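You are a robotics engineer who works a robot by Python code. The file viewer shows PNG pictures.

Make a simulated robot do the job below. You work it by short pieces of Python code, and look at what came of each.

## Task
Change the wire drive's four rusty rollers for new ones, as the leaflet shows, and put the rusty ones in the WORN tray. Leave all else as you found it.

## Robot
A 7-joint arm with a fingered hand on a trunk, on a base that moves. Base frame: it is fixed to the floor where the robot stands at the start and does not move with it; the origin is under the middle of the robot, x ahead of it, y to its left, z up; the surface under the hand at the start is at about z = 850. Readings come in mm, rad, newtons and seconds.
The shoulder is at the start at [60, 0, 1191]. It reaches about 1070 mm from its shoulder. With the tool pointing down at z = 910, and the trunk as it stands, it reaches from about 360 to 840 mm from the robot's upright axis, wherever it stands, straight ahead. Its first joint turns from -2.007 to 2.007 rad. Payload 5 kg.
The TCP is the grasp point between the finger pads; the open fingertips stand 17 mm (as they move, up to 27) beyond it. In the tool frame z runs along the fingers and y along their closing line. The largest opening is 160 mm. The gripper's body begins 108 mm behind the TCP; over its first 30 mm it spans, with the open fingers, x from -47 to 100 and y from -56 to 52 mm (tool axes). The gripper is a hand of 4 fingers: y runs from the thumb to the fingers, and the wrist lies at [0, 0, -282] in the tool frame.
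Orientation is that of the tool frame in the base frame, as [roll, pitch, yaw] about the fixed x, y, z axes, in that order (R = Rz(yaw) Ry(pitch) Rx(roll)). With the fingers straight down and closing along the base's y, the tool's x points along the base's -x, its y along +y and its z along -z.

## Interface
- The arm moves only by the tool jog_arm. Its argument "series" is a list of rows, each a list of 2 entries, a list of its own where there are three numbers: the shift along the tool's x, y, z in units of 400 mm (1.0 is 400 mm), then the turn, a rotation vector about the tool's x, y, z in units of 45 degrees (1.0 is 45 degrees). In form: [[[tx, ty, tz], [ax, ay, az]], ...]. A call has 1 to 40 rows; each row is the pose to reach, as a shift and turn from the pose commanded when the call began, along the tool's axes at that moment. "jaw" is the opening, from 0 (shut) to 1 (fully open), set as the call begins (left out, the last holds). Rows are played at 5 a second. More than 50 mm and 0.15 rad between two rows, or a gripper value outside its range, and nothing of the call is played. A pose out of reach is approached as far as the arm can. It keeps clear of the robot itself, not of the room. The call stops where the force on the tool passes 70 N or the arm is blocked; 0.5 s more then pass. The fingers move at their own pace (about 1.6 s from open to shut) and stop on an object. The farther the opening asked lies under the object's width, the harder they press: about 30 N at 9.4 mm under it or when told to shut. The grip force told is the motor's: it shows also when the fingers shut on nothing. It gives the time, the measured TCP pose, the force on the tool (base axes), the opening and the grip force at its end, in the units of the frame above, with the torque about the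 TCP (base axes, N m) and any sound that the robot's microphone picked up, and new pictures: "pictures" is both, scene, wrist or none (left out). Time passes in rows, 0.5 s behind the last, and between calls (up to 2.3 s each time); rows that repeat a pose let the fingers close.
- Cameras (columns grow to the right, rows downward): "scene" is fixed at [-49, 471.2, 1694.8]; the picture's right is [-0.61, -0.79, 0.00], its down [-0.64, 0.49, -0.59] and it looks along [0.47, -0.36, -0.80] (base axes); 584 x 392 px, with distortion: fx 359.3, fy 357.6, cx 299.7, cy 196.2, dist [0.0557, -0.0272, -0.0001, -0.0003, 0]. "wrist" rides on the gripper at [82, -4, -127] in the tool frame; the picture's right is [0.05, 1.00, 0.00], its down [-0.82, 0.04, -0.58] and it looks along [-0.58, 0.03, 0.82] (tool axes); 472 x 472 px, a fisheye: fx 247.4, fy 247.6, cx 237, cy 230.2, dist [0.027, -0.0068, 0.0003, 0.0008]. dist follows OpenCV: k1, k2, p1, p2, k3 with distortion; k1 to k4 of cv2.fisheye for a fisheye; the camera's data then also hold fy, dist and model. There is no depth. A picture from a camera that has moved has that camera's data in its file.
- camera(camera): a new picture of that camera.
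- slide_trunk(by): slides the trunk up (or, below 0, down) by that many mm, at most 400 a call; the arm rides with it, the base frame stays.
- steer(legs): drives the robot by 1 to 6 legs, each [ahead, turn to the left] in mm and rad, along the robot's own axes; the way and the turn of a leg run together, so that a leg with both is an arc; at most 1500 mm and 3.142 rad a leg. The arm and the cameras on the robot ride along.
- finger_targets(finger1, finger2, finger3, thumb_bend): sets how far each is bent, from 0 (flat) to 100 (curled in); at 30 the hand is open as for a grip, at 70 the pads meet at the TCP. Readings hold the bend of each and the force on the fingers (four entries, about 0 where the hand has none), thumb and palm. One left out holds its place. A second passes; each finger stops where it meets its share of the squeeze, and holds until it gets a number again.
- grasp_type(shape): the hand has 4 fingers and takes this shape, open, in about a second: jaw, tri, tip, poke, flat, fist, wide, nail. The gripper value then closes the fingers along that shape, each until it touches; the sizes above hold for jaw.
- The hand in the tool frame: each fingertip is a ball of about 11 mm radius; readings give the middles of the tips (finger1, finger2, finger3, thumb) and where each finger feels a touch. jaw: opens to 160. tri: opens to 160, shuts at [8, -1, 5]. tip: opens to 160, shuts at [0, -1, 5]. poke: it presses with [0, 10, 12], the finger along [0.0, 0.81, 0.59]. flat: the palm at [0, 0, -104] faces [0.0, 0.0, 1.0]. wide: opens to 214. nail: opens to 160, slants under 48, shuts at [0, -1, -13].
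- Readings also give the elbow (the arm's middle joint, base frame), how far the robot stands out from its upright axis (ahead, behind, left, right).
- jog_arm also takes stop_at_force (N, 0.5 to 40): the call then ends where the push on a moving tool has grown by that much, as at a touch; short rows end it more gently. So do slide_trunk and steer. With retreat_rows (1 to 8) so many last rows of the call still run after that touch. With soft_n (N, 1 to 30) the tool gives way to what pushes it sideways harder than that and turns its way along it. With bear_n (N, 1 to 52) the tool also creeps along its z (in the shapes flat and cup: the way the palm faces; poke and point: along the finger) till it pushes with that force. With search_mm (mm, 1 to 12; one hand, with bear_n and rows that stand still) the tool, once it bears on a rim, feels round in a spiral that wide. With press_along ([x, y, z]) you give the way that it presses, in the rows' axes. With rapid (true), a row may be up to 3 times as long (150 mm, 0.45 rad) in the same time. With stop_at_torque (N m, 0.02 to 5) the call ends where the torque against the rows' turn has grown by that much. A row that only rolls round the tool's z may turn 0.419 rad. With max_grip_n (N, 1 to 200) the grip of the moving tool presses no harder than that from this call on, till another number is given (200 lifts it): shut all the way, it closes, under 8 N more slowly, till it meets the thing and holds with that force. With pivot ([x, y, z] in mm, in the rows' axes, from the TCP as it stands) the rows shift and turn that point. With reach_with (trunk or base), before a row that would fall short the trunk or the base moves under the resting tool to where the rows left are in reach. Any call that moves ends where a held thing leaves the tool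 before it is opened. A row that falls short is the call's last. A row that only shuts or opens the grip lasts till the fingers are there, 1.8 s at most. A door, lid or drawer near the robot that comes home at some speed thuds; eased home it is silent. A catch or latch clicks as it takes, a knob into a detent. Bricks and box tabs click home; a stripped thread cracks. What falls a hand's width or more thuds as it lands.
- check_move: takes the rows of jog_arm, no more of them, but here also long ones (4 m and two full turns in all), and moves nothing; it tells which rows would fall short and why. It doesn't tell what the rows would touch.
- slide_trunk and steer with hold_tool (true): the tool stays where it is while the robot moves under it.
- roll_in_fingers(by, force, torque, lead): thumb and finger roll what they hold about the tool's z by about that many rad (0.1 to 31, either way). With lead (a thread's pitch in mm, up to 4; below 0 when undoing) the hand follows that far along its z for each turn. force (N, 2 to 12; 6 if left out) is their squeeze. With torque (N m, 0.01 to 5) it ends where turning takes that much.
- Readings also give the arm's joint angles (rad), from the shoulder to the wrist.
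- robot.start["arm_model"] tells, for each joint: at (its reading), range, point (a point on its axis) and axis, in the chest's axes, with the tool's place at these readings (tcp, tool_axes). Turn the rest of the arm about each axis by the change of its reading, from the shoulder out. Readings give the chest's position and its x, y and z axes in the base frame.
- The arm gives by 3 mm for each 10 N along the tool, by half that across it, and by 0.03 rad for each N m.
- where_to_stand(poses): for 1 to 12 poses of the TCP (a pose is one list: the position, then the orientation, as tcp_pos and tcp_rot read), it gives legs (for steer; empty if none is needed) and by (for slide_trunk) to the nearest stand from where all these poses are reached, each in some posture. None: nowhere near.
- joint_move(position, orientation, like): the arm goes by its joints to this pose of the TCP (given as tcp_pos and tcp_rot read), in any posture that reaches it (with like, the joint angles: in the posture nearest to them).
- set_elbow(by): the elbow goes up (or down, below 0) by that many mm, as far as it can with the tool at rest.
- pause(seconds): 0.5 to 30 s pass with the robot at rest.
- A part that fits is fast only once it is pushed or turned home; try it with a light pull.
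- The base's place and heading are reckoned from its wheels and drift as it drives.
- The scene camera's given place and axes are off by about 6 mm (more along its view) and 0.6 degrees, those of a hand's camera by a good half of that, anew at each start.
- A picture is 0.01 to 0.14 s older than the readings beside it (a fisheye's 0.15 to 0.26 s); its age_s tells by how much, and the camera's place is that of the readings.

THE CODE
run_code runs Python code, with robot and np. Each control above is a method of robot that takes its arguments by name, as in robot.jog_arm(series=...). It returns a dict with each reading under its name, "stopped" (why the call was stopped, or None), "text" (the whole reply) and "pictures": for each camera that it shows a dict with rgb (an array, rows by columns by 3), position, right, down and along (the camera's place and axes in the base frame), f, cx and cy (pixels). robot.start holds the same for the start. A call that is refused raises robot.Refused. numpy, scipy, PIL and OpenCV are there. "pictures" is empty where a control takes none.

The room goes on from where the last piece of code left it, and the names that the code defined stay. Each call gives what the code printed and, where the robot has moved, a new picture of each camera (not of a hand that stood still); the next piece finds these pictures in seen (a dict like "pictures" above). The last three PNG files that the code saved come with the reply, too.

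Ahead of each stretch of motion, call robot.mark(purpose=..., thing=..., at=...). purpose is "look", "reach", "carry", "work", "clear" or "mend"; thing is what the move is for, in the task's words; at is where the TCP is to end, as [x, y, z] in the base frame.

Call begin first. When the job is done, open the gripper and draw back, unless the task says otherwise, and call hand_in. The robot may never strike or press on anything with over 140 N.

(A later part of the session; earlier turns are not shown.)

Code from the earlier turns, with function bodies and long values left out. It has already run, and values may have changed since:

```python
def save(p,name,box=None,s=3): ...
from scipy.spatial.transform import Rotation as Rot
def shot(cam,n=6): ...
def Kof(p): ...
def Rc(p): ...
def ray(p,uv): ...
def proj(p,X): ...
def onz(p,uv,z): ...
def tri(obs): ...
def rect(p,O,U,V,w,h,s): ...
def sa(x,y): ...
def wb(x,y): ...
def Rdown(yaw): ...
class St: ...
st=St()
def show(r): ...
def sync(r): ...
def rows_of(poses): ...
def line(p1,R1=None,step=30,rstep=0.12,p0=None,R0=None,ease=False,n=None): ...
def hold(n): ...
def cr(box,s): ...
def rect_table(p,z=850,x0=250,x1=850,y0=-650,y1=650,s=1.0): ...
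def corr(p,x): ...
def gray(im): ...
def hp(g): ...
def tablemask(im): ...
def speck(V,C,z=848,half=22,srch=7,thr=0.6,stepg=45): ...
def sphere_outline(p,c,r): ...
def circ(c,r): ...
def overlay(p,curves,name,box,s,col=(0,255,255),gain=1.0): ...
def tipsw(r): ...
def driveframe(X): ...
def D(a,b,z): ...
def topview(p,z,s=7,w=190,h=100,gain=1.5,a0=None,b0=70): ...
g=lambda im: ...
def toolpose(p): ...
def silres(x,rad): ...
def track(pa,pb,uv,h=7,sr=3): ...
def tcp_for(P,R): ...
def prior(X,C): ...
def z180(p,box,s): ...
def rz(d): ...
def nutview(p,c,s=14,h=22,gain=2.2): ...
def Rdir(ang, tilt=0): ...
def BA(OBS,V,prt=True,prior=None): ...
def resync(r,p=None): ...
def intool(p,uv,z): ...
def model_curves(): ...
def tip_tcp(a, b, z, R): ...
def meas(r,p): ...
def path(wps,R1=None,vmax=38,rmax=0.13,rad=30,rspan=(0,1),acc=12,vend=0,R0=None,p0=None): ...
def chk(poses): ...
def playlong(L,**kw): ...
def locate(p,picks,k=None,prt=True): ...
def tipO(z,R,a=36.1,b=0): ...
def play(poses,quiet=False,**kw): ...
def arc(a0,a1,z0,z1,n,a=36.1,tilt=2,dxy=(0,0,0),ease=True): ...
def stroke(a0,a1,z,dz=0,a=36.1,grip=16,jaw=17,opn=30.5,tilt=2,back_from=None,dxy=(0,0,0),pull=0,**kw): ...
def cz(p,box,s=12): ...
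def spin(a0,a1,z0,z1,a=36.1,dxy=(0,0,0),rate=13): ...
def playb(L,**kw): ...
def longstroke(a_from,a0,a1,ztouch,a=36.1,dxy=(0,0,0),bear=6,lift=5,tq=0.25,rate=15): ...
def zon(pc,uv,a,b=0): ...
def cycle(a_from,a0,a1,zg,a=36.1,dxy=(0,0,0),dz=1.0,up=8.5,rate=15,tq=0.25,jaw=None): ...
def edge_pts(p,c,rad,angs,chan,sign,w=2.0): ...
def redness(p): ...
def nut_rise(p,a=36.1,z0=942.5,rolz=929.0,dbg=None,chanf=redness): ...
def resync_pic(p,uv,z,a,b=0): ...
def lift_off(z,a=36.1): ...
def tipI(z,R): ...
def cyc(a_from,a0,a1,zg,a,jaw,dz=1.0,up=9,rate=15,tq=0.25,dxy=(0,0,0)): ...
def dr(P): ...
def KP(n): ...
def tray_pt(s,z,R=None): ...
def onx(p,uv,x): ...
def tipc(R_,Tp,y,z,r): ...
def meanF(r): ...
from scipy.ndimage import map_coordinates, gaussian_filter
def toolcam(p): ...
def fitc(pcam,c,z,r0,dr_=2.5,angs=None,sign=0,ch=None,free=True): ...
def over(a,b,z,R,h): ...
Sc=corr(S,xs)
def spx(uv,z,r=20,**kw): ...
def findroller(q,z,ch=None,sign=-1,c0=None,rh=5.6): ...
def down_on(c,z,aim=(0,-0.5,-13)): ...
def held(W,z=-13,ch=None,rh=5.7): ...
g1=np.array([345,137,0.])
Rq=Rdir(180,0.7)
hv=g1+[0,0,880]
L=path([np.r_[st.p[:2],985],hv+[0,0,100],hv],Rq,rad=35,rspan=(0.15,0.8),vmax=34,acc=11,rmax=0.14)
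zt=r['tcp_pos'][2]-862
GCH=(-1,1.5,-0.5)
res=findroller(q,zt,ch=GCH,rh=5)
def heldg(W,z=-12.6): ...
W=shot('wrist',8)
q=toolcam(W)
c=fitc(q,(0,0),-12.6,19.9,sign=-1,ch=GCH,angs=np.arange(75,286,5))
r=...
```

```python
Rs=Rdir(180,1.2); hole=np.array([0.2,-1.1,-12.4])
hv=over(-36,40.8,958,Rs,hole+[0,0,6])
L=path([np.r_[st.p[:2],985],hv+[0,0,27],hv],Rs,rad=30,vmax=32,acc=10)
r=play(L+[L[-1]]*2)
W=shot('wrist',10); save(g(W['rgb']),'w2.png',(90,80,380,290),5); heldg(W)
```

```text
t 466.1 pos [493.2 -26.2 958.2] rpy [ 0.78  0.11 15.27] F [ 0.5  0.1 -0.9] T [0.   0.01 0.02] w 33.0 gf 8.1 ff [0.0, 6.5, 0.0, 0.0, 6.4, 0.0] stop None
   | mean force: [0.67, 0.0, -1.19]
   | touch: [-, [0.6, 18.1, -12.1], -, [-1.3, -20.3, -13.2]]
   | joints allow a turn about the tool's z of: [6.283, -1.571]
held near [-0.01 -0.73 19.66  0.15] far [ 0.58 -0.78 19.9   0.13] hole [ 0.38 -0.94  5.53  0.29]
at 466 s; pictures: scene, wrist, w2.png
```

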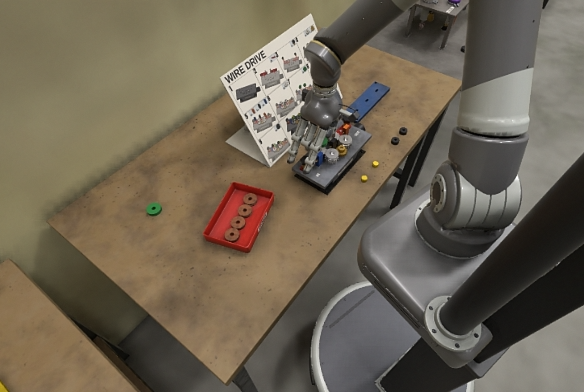

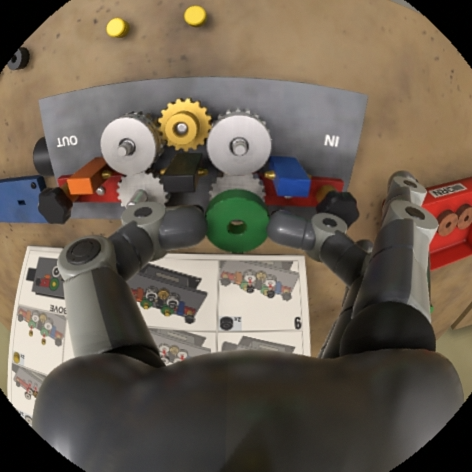

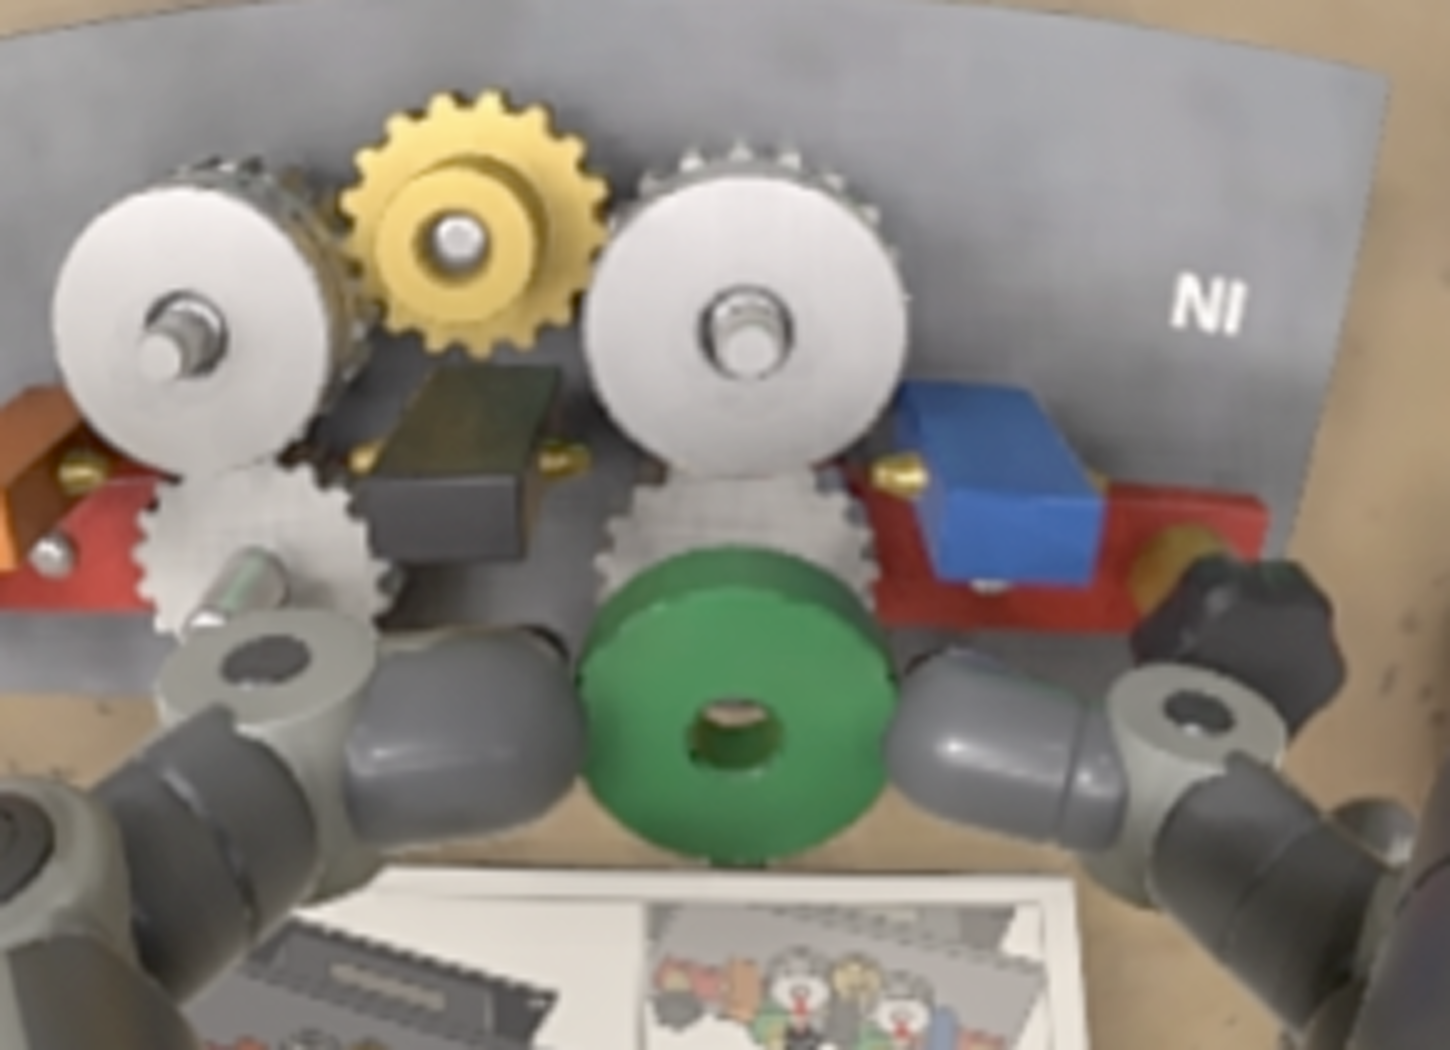

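```python
k=cr((90,80),5)
T,R,pc=locate(W,{'shI':(749,351),'shO':(162,358),'hub':(455,245),'IN':(1209,304),(-80,26.3,954):(1087,582),(-60,26.3,954):(941,579),(-10,26.3,954):(522,557),(10,26.3,954):(378,558)},k)
for a in(-36.1,36.1):
    c=fitc(pc,D(a,0,0)[:2],940,19.7,sign=-1); print('silver',dr(np.r_[c[:2],940]),c[2:])
hole=np.array([0.2,-0.9,-12.5])
print('bore at',dr(T+R.apply(hole+[0,0,12])))
if np.linalg.norm(T-st.p)<5:
    st.p=T.copy(); st.R=R
    f=lambda z:over(-36,40.6,z,Rs,hole+[0,0,9])
    L=line(f(953),Rs,n=2)+line(f(939),p0=f(953),R0=Rs,n=9)
    r=play(L+[L[-1]]*2,stop_at_force=2.5)
    W=shot('wrist',10); save(g(W['rgb']),'w2.png',(90,80,380,290),5); heldg(W); print(st.p)
```

```text
res [[0.3, -0.3], [0.2, -0.6], [0.1, 0.1], [0.2, -0.2], [0.2, 0.3], [-1.4, -0.8], [1.5, 1.0], [-1.1, 0.5]] 
tool [493.19 -27.8  957.87] drive uv [-36.73  40.07] pic [493.61 -28.02 957.52] true-cmd [-0.76 -0.73 -0.13] rpy [ 0.62  0.09 15.31]
silver [-35.62   0.72 940.  ] [19.8  0.1]
silver [ 37.06   0.41 940.  ] [19.81  0.09]
bore at [-35.82  39.87 958.36]
t 468.9 pos [493.9 -26.  941.4] rpy [ 1.58  0.06 15.27] F [-1.2 -0.9  1.3] T [ 0.11  0.02 -0.02] w 33.1 gf 8.2 ff [0.0, 8.7, 0.1, 0.0, 6.6, 0.0] stop stopped in row 11: the force on the tool changed by as much as was asked; the commanded pose now lies on the row's line, as far along as the tool got
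   | touch: [-, [-1.1, 18.5, -12.5], -, [-1.1, -19.8, -12.7]]
   | joints allow a turn about the tool's z of: [6.283, -1.571]
   | stopped in row 11: the force on the tool changed by as much as was asked; the commanded pose now lies on the row's line, as far along as the tool got
held near [-0.36 -1.02 19.82  0.13] far [ 1.3  -0.84 19.9   0.11] hole [ 0.55 -0.91  5.51  0.24]
[493.83 -27.37 941.33]
at 469 s; pictures: scene, wrist, w2.png
```

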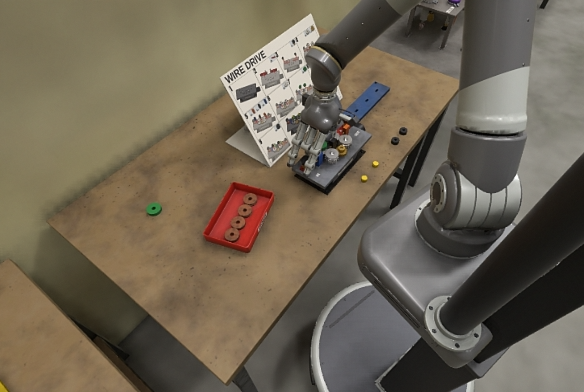

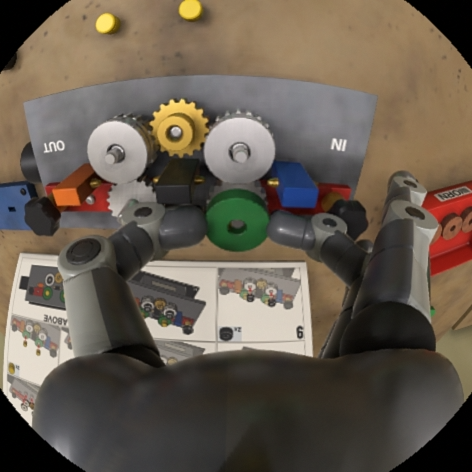

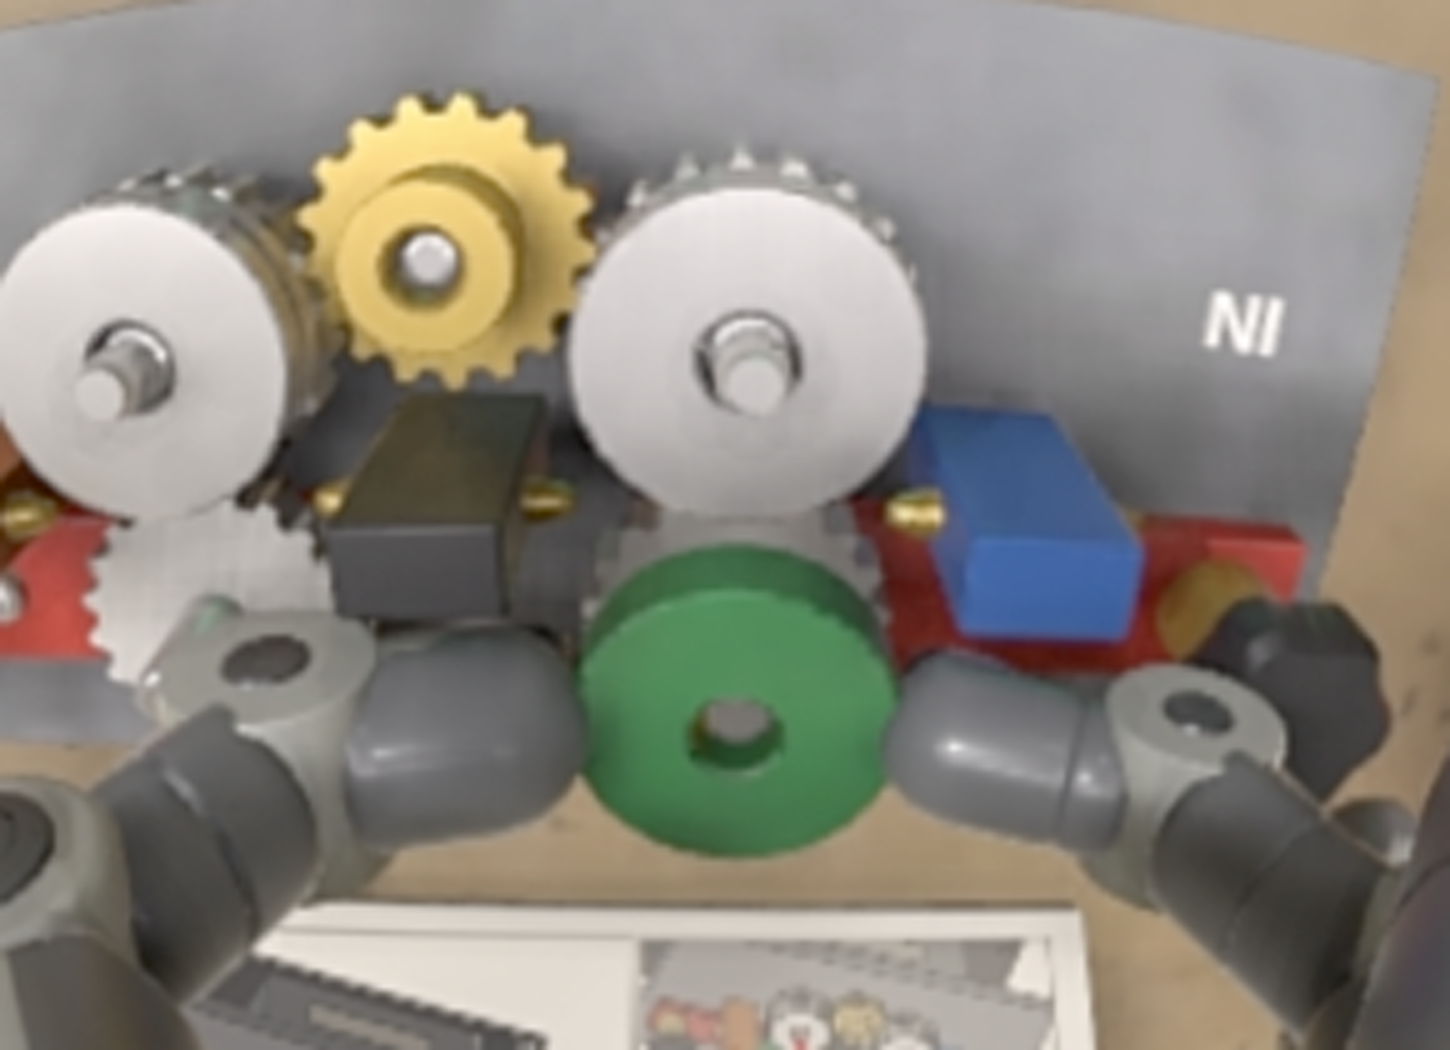

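```python
robot.mark(purpose='clear',thing='green pressure roller on the IN pin',at=(st.p+[0,0,45]).round(1).tolist())
e=st.p+[0,0,1.5]
r=play([(e,st.R)]*4,jaw=42.5/160)
W=shot('wrist',10); save(g(W['rgb']),'w2.png',(90,80,380,290),5)
```

```text
t 470.1 pos [495.5 -26.2 943.7] rpy [ 1.58  0.06 15.27] F [-0.1  0.5  0.5] T [0.   0.02 0.01] w 40.9 gf 0.1 ff [0.1, 0.0, 0.1, 0.1, 0.1, 0.0] stop None
   | mean force: [-0.02, -0.02, 0.08]
   | joints allow a turn about the tool's z of: [6.283, -1.571]
at 470 s; pictures: scene, wrist, w2.png
```

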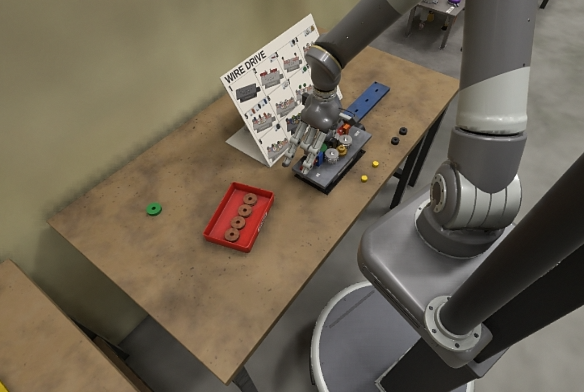

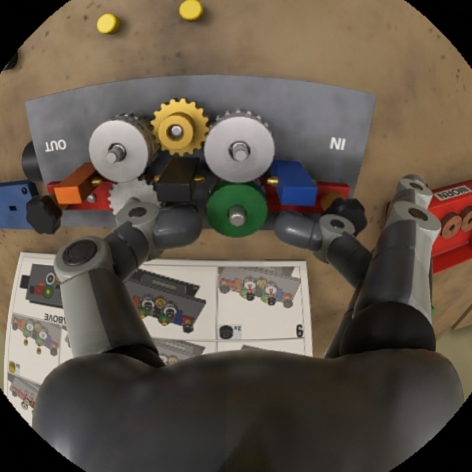

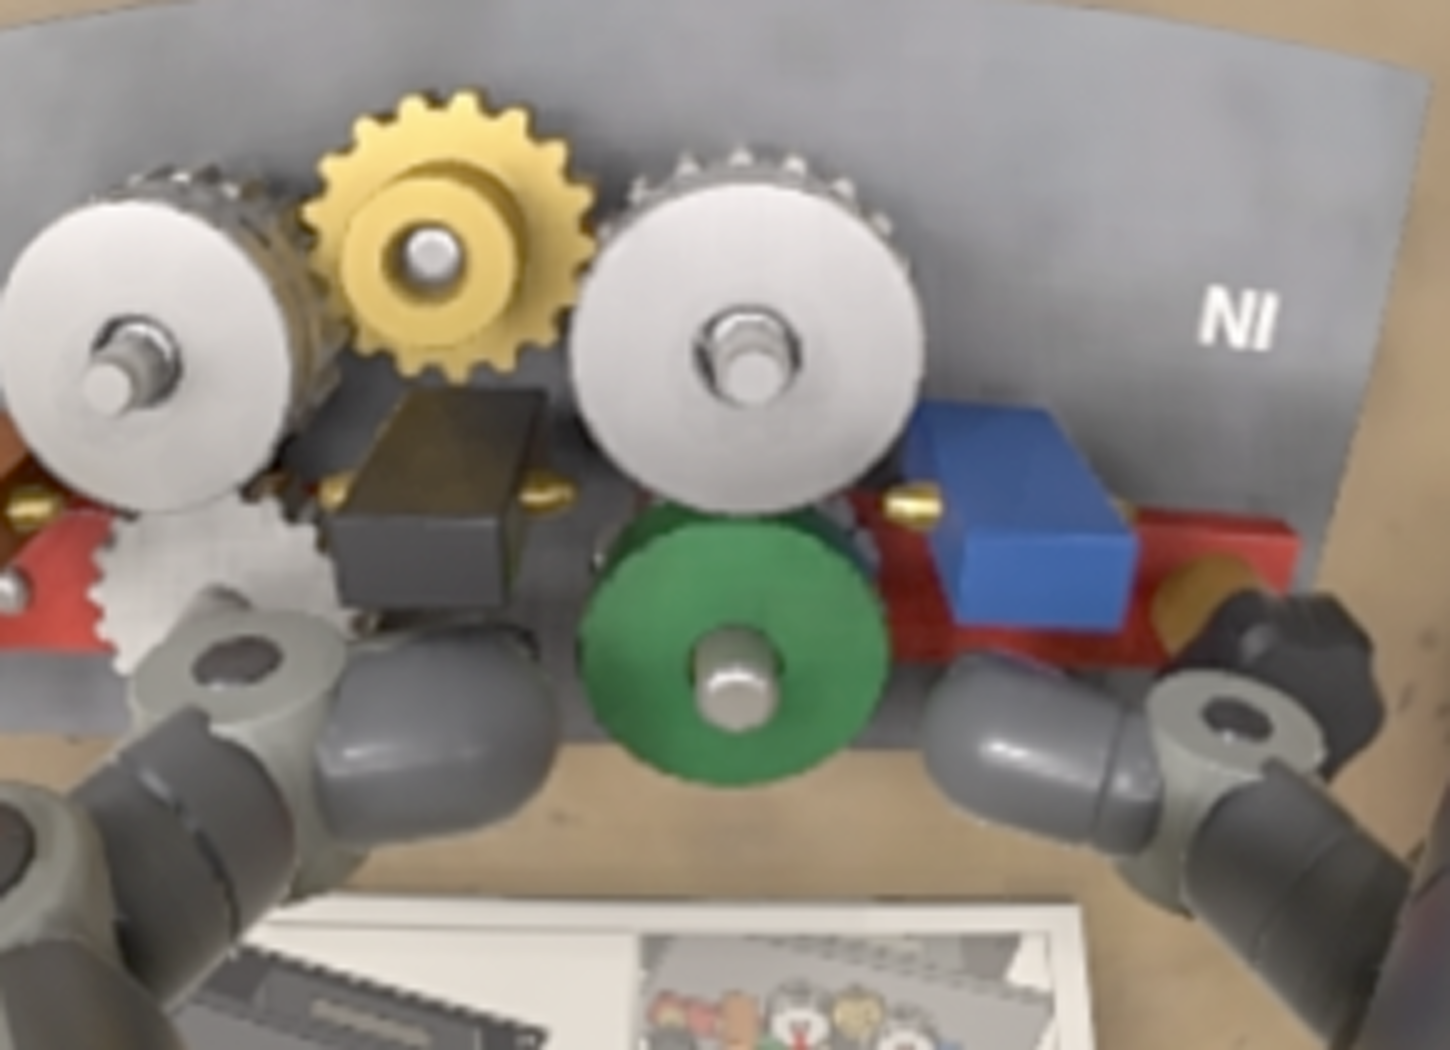

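```python
g2=np.array([651,441.6,0.]); Rq=Rdir(45,0.6); hv=g2+[0,0,880]
L=path([np.r_[st.p[:2],992],[520,150,985],hv+[0,0,45],hv],Rq,rad=30,rspan=(0.22,0.9),vmax=40,acc=12,rmax=0.14)
print(len(L)); c=robot.check_move(series=rows_of(L+line(g2+[0,0,846],p0=hv,R0=Rq,n=1))); print(c['text'])
if c['text'].startswith('every row'):
    robot.mark(purpose='reach',thing='second new green pressure roller',at=(g2+[0,0,849]).tolist())
    r=play(L+[L[-1]]*2,jaw=47.5/160)
    W=shot('wrist',8); save(g(W['rgb']),'w.png',None,2)
    q=toolcam(W); zt=r['tcp_pos'][2]-862
    res=findroller(q,zt,ch=GCH,rh=5.5); print(zt,res)
    for z in(zt-2,zt,zt+2): print(z,fitc(q,res[0],z,19.8,ch=GCH,sign=-1,angs=np.arange(70,291,5)),fitc(q,res[0],z,5.5,sign=1,dr_=1.8))
```

```text
25
every row is in reach
fingertips at the last pose, as now bent (base frame): [[771.0, 410.0, 860.0], [681.0, 427.0, 862.0], [743.0, 357.0, 863.0], [624.0, 460.0, 864.0]]
t 475.8 pos [652.  443.2 883.9] rpy [   0.15    0.34 -119.84] F [ 0.5  0.1 -0.2] T [0.   0.   0.02] w 48.6 gf 0.1 ff [0.1, 0.0, 0.0, 0.0, 0.0, 0.0] stop None
   | mean force: [0.39, -0.16, -0.4]
   | joints allow a turn about the tool's z of: [2.618, -4.014]
21.899999999999977 ((np.float64(4.0), np.float64(0.0)), array([ 4.38, -0.03, 19.72,  0.12]), array([4.22, 0.18, 4.74, 0.15]))
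19.899999999999977 [ 5.28 -0.07 19.38  0.08] [4.89 0.07 5.65 0.06]
21.899999999999977 [ 4.24 -0.03 19.63  0.08] [3.86 0.1  5.71 0.09]
23.899999999999977 [ 3.22  0.01 19.88  0.08] [2.84 0.15 5.8  0.1 ]
at 476 s; pictures: scene, wrist, w.png
```

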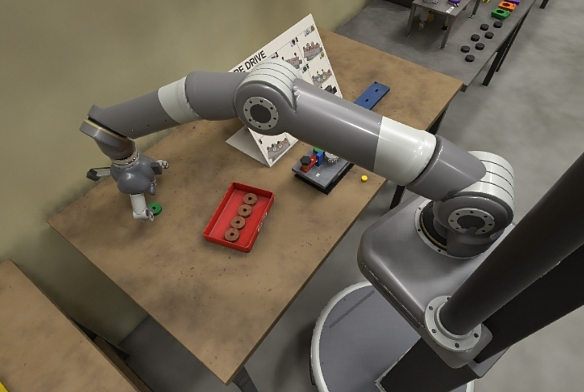

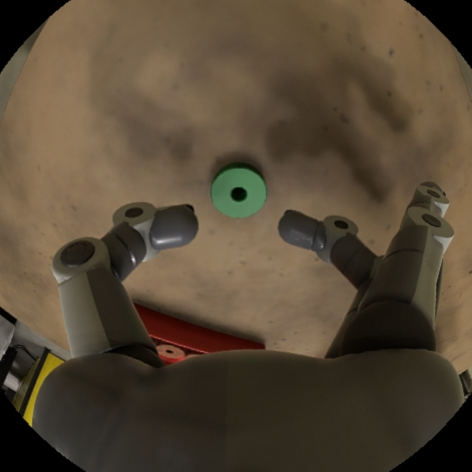

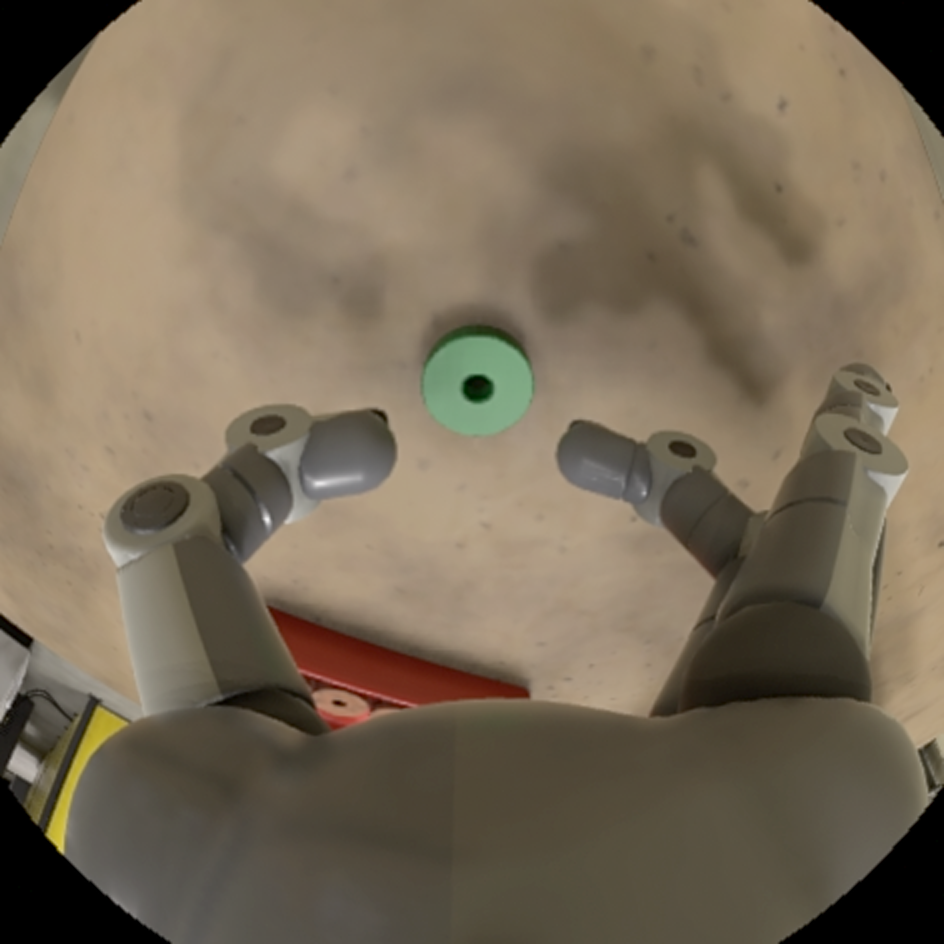

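```python
st.p[2]=884; st.R=Rot.from_euler('xyz',r['tcp_rot'])
P=st.p+st.R.apply([3.8,0,22.4]); e=P-Rq.apply([0,-0.3,-13])
r=play(line(np.r_[e[:2],858],Rq,n=4,ease=True),quiet=True)
r=play(line(np.r_[e[:2],843.5],n=7),stop_at_force=3.5)
W=shot('wrist',8); q=toolcam(W)
c=fitc(q,(0,0),-12.8,19.7,sign=-1,angs=np.arange(0,360,5)); print(c,fitc(q,(0,0),-12.8,5.6,sign=1,dr_=1.8),r['fingertips'])
save(g(W['rgb']),'w2.png',(150,150,330,270),8)
```

```text
t 477.0 pos [654.9 446.4 857.4] F [0.3 0.1 0.5] Tz 0.01 w 48.6 ff [0.0, 0.0, 0.0, 0.0, 0.1, 0.1] None None []
t 478.9 pos [654.2 447.3 847.7] rpy [   0.66    0.17 -119.32] F [ 0.4 -0.1  0.5] T [-0.01 -0.04  0.02] w 48.1 gf 0.1 ff [0.0, 0.4, 0.0, 0.0, 0.3, 0.0] stop stopped in row 7: the force on the tool changed by as much as was asked; the commanded pose now lies on the row's line, as far along as the tool got
   | touch: [-, [-3.6, 27.5, -1.8], -, -]
   | joints allow a turn about the tool's z of: [2.618, -4.014]
   | stopped in row 7: the force on the tool changed by as much as was asked; the commanded pose now lies on the row's line, as far along as the tool got
[-1.08 -0.61 19.16  0.15] [-1.51 -0.64  5.86  0.13] [[29.5, 122.3, -12.5], [0.0, 33.8, -12.1], [-30.3, 124.2, -14.5], [0.3, -36.3, -14.0]]
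at 479 s; pictures: scene, wrist, w2.png
```

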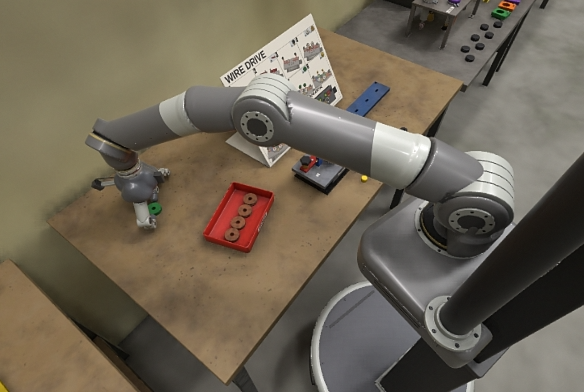

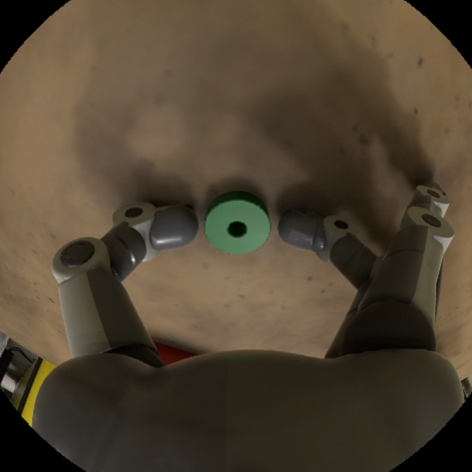

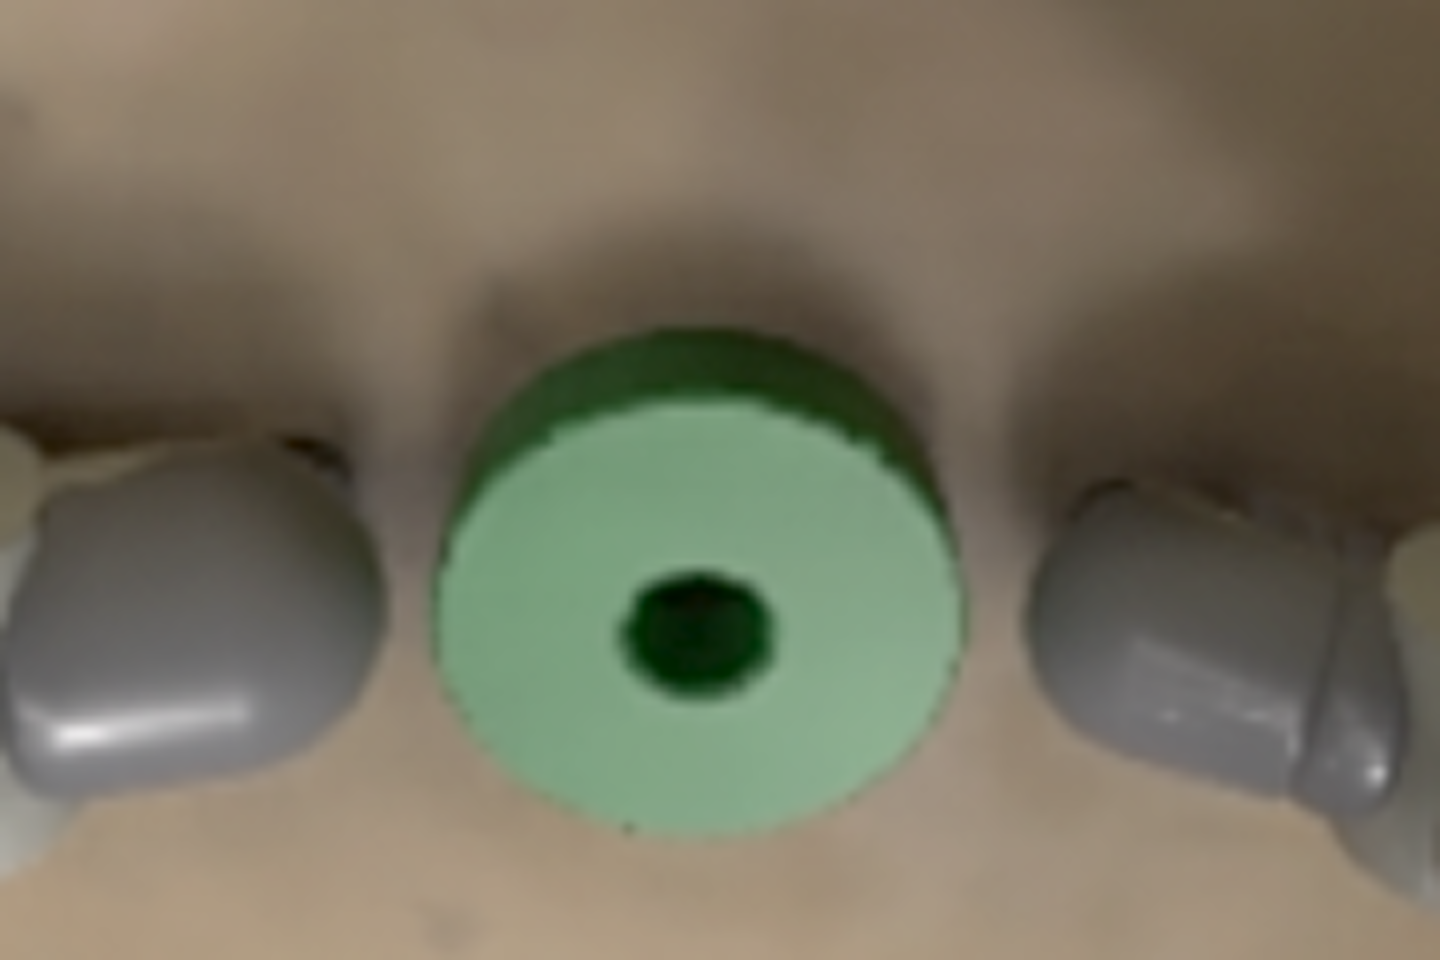

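```python
e=st.p+st.R.apply([-1.1,0,0])+[0,0,-1.0]
r=play([(e,st.R)]*6,jaw=15/160,max_grip_n=8)
print(r['fingertips']); heldg(shot('wrist',6))
robot.mark(purpose='carry',thing='second green pressure roller to the OUT pin',at=D(36,40.8,940).round(1).tolist())
r=play(line(st.p+[0,0,24],n=5)+[(st.p+[0,0,24],st.R)],quiet=True)
print(r['fingertips']); Wb=shot('wrist',6); heldg(Wb); save(g(Wb['rgb']),'w2.png',(150,150,330,270),8)
```

```text
t 480.5 pos [658.2 444.4 849.1] rpy [   1.98    0.06 -119.55] F [ 2.4 -1.3  4.7] T [-0.29 -0.58  0.  ] w 33.5 gf 7.7 ff [3.0, 6.9, 2.7, 0.0, 7.1, 0.1] stop None
   | mean force: [0.87, -0.2, 4.32]
   | touch: [[29.9, 111.9, 3.1], [-0.2, 17.3, -11.5], [-30.2, 112.1, 3.0], [-0.8, -20.4, -12.7]]
   | joints allow a turn about the tool's z of: [2.618, -4.014]
[[29.1, 113.1, -5.1], [-0.1, 25.6, -11.9], [-30.2, 113.2, -4.9], [0.4, -31.1, -13.2]]
held near [-0.9  -1.01 19.53  0.11] far [-0.38 -1.17 19.9   0.09] hole [-1.   -0.96  5.89  0.08]
t 481.9 pos [656.9 445.2 871.6] F [ 0.4  0.4 -1.1] Tz -0.03 w 33.5 ff [0.0, 6.9, 0.1, 0.0, 6.9, 0.0] [None, [-0.8, 17.2, -12.4], None, [-0.3, -19.7, -12.3]] None []
[[30.4, 97.7, 3.9], [-0.1, 25.6, -11.9], [-30.0, 94.1, 4.2], [0.4, -31.1, -13.2]]
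held near [-1.07 -1.07 19.74  0.04] far [-0.04 -0.97 19.9   0.1 ] hole [-0.57 -0.96  5.98  0.12]
at 482 s; pictures: scene, wrist, w2.png
```

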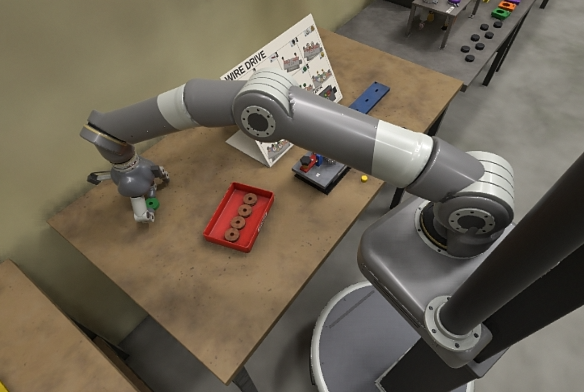

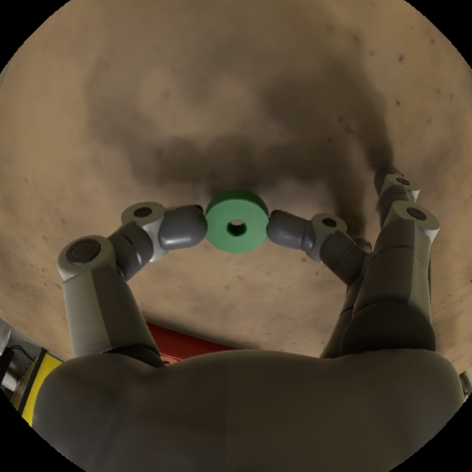

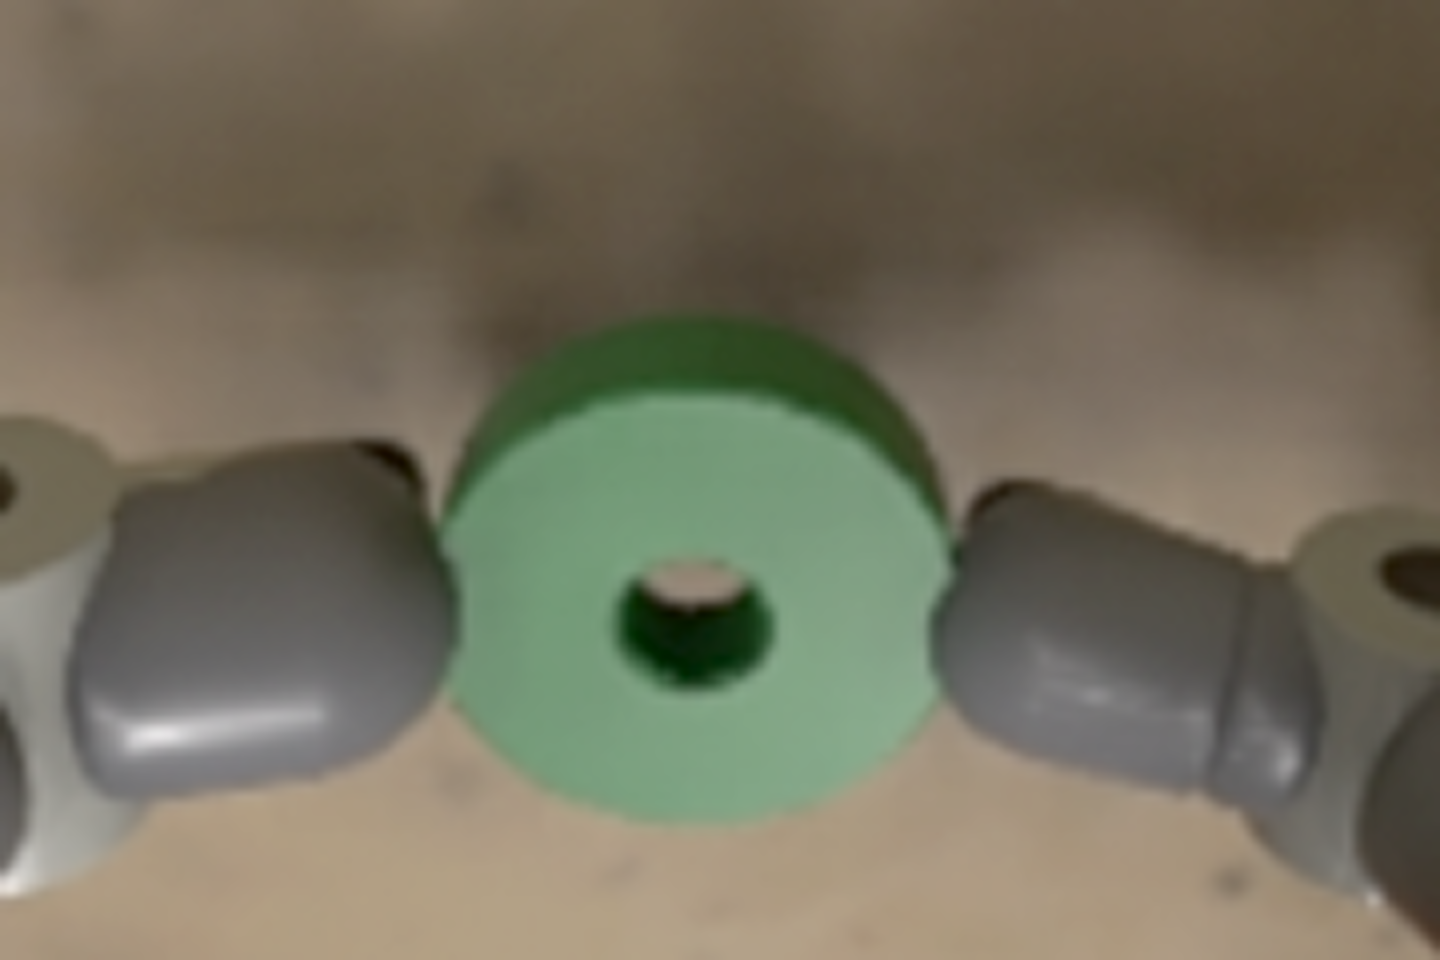

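```python
Rs=Rdir(0,1.3); hole=np.array([-0.6,-1.0,-12.6])
hv=over(36,40.6,959,Rs,hole+[0,0,6])
L=path([st.p+[0,0,50],D(-250,105,988),hv+[0,0,29],hv],Rs,rad=40,vmax=36,acc=9,rspan=(0.05,0.6))
print(len(L)); chk(L)
r=play(L+[L[-1]]*2)
W=shot('wrist',10); save(g(W['rgb']),'w2.png',(100,130,390,340),5); heldg(W)
```

```text
22
check: every row is in reach
fingertips at the last pose, as now bent (base frame): [[573.0, -184.0, 959.0], [525.0, -122.0, 973.0], [514.0, -196.0, 958.0], [509.0, -68.0, 973.0]]
t 486.8 pos [515.8 -98.4 959.9] rpy [   1.58    0.06 -164.24] F [ 0.2 -0.3 -1.1] T [-0.02  0.    0.04] w 32.8 gf 7.9 ff [0.0, 6.1, 0.0, 0.1, 6.0, 0.0] stop None
   | mean force: [0.37, 0.01, -0.98]
   | touch: [-, [-0.1, 18.6, -11.9], -, [0.0, -20.1, -12.3]]
   | joints allow a turn about the tool's z of: [4.014, -4.538]
held near [-2.    0.71 20.53  0.73] far [ 0.63 -0.8  19.9   0.11] hole [-0.35 -0.64  5.81  0.3 ]
at 487 s; pictures: scene, wrist, w2.png
```

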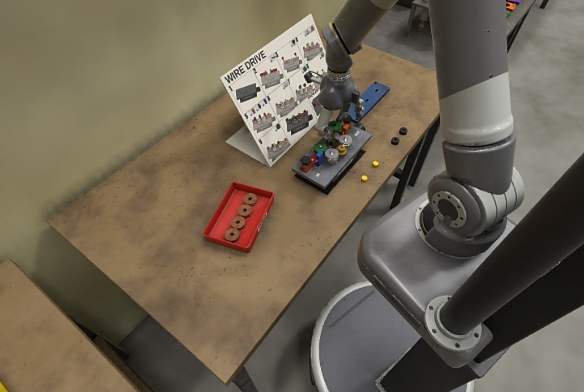

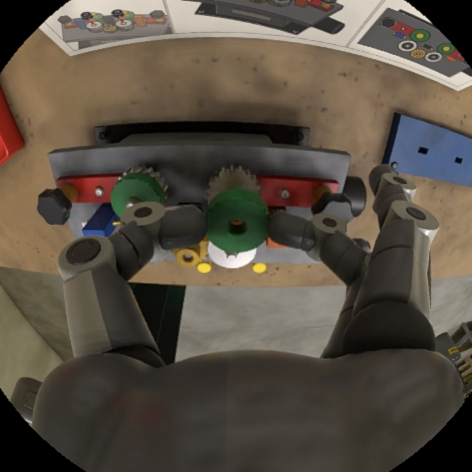

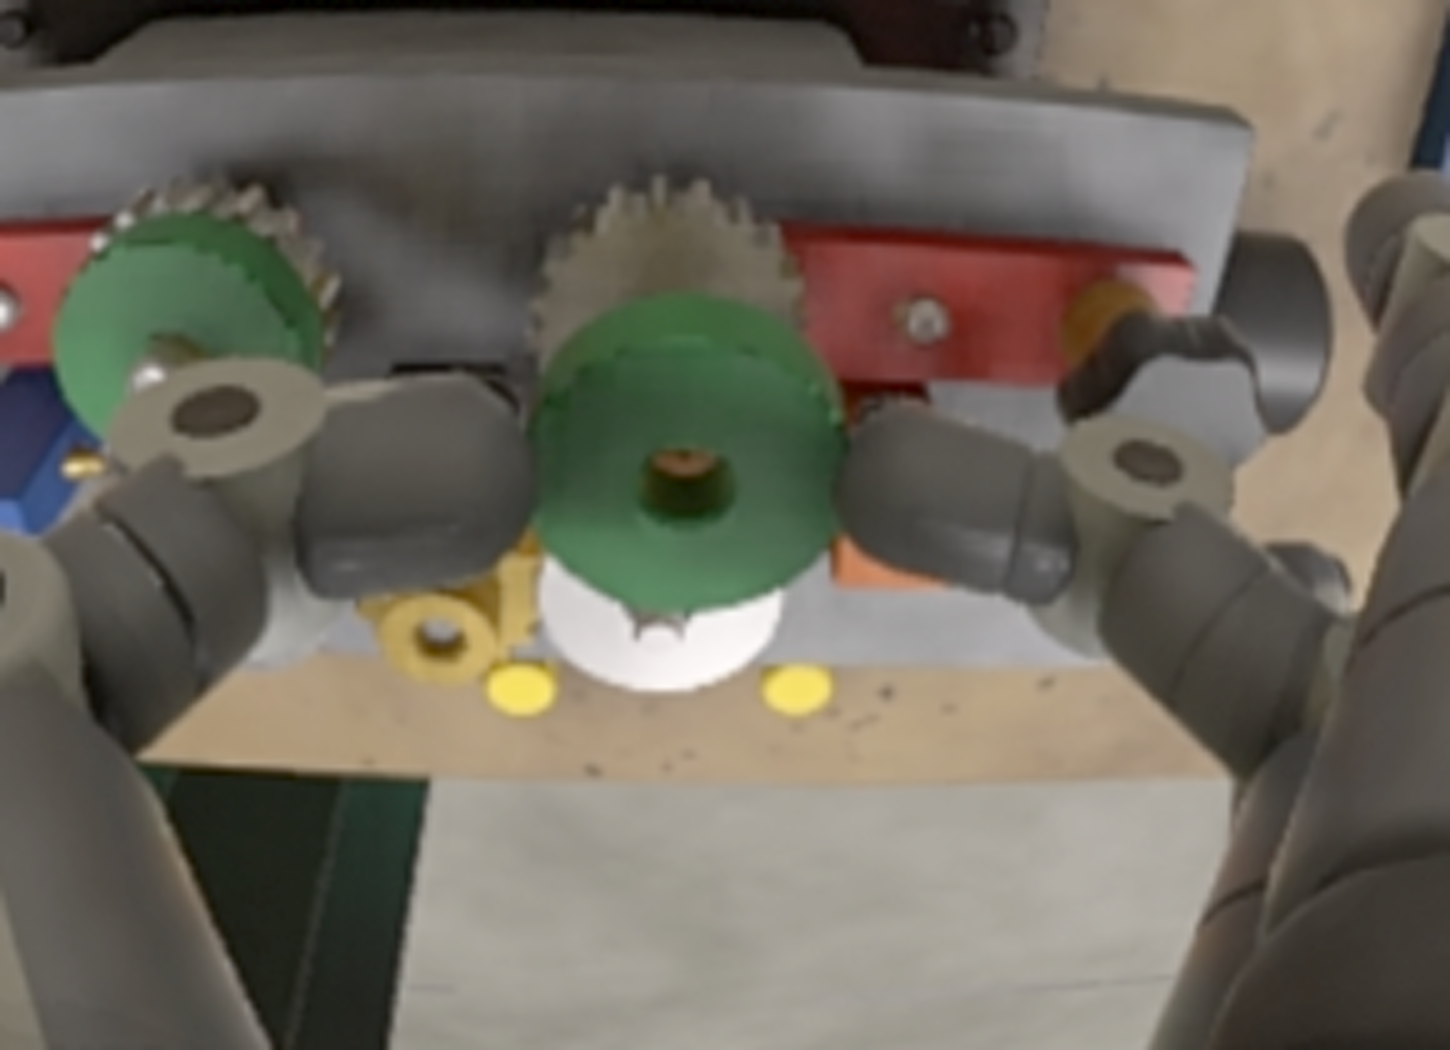

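```python
save(g(W['rgb']),'w2.png',(70,140,330,290),5); save(g(W['rgb']),'w3.png',(195,180,280,265),12)
def rollerfit(W,z0=-12.4,ch=GCH):
    q=toolcam(W); im=W['rgb'].astype(float)
    out=[]
    gch=im@np.array(ch,float)
    def curves(x):
        Rr=Rot.from_euler('y',x[2],degrees=True); c=np.array([x[0],x[1],z0])
        a=np.radians(np.arange(135,226,5)); far=c+Rr.apply(np.c_[19.95*np.cos(a),19.95*np.sin(a),np.full(len(a),0.3)])
        a=np.radians(np.arange(-45,46,5)); nb=c+Rr.apply(np.c_[19.95*np.cos(a),19.95*np.sin(a),np.full(len(a),11.5)])
        return far,nb
    best=None
    from scipy.optimize import minimize
    gy=np.gradient(gaussian_filter(gch,0.8),axis=0); gx=np.gradient(gaussian_filter(gch,0.8),axis=1); G=np.hypot(gx,gy)
    def cost(x):
        far,nb=curves(x); s=0
        for c in(far,nb):
            uv=proj(q,c); val=map_coordinates(G,[uv[:,1],uv[:,0]],order=3); s-=np.log(val.clip(.1)).mean()
        return s
    s=minimize(cost,[0,-1,0],method='Nelder-Mead',options=dict(initial_simplex=[[0,-1,0],[.5,-1,0],[0,-.5,0],[0,-1,2]]))
    x=s.x; bot=np.array([x[0],x[1],z0])+Rot.from_euler('y',x[2],degrees=True).apply([0,0,11.5]); print('top',x[:2],'pitch',x[2],'bottom',bot); return x,bot
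rollerfit(Wb); rollerfit(W)
```

```text
top [-1.1  -1.07] pitch 2.4189835304086253 bottom [-0.62 -1.07 -0.91]
top [-0.72 -0.71] pitch 3.2430724027159936 bottom [-0.07 -0.71 -0.92]
at 487 s; pictures: w2.png, w3.png
```

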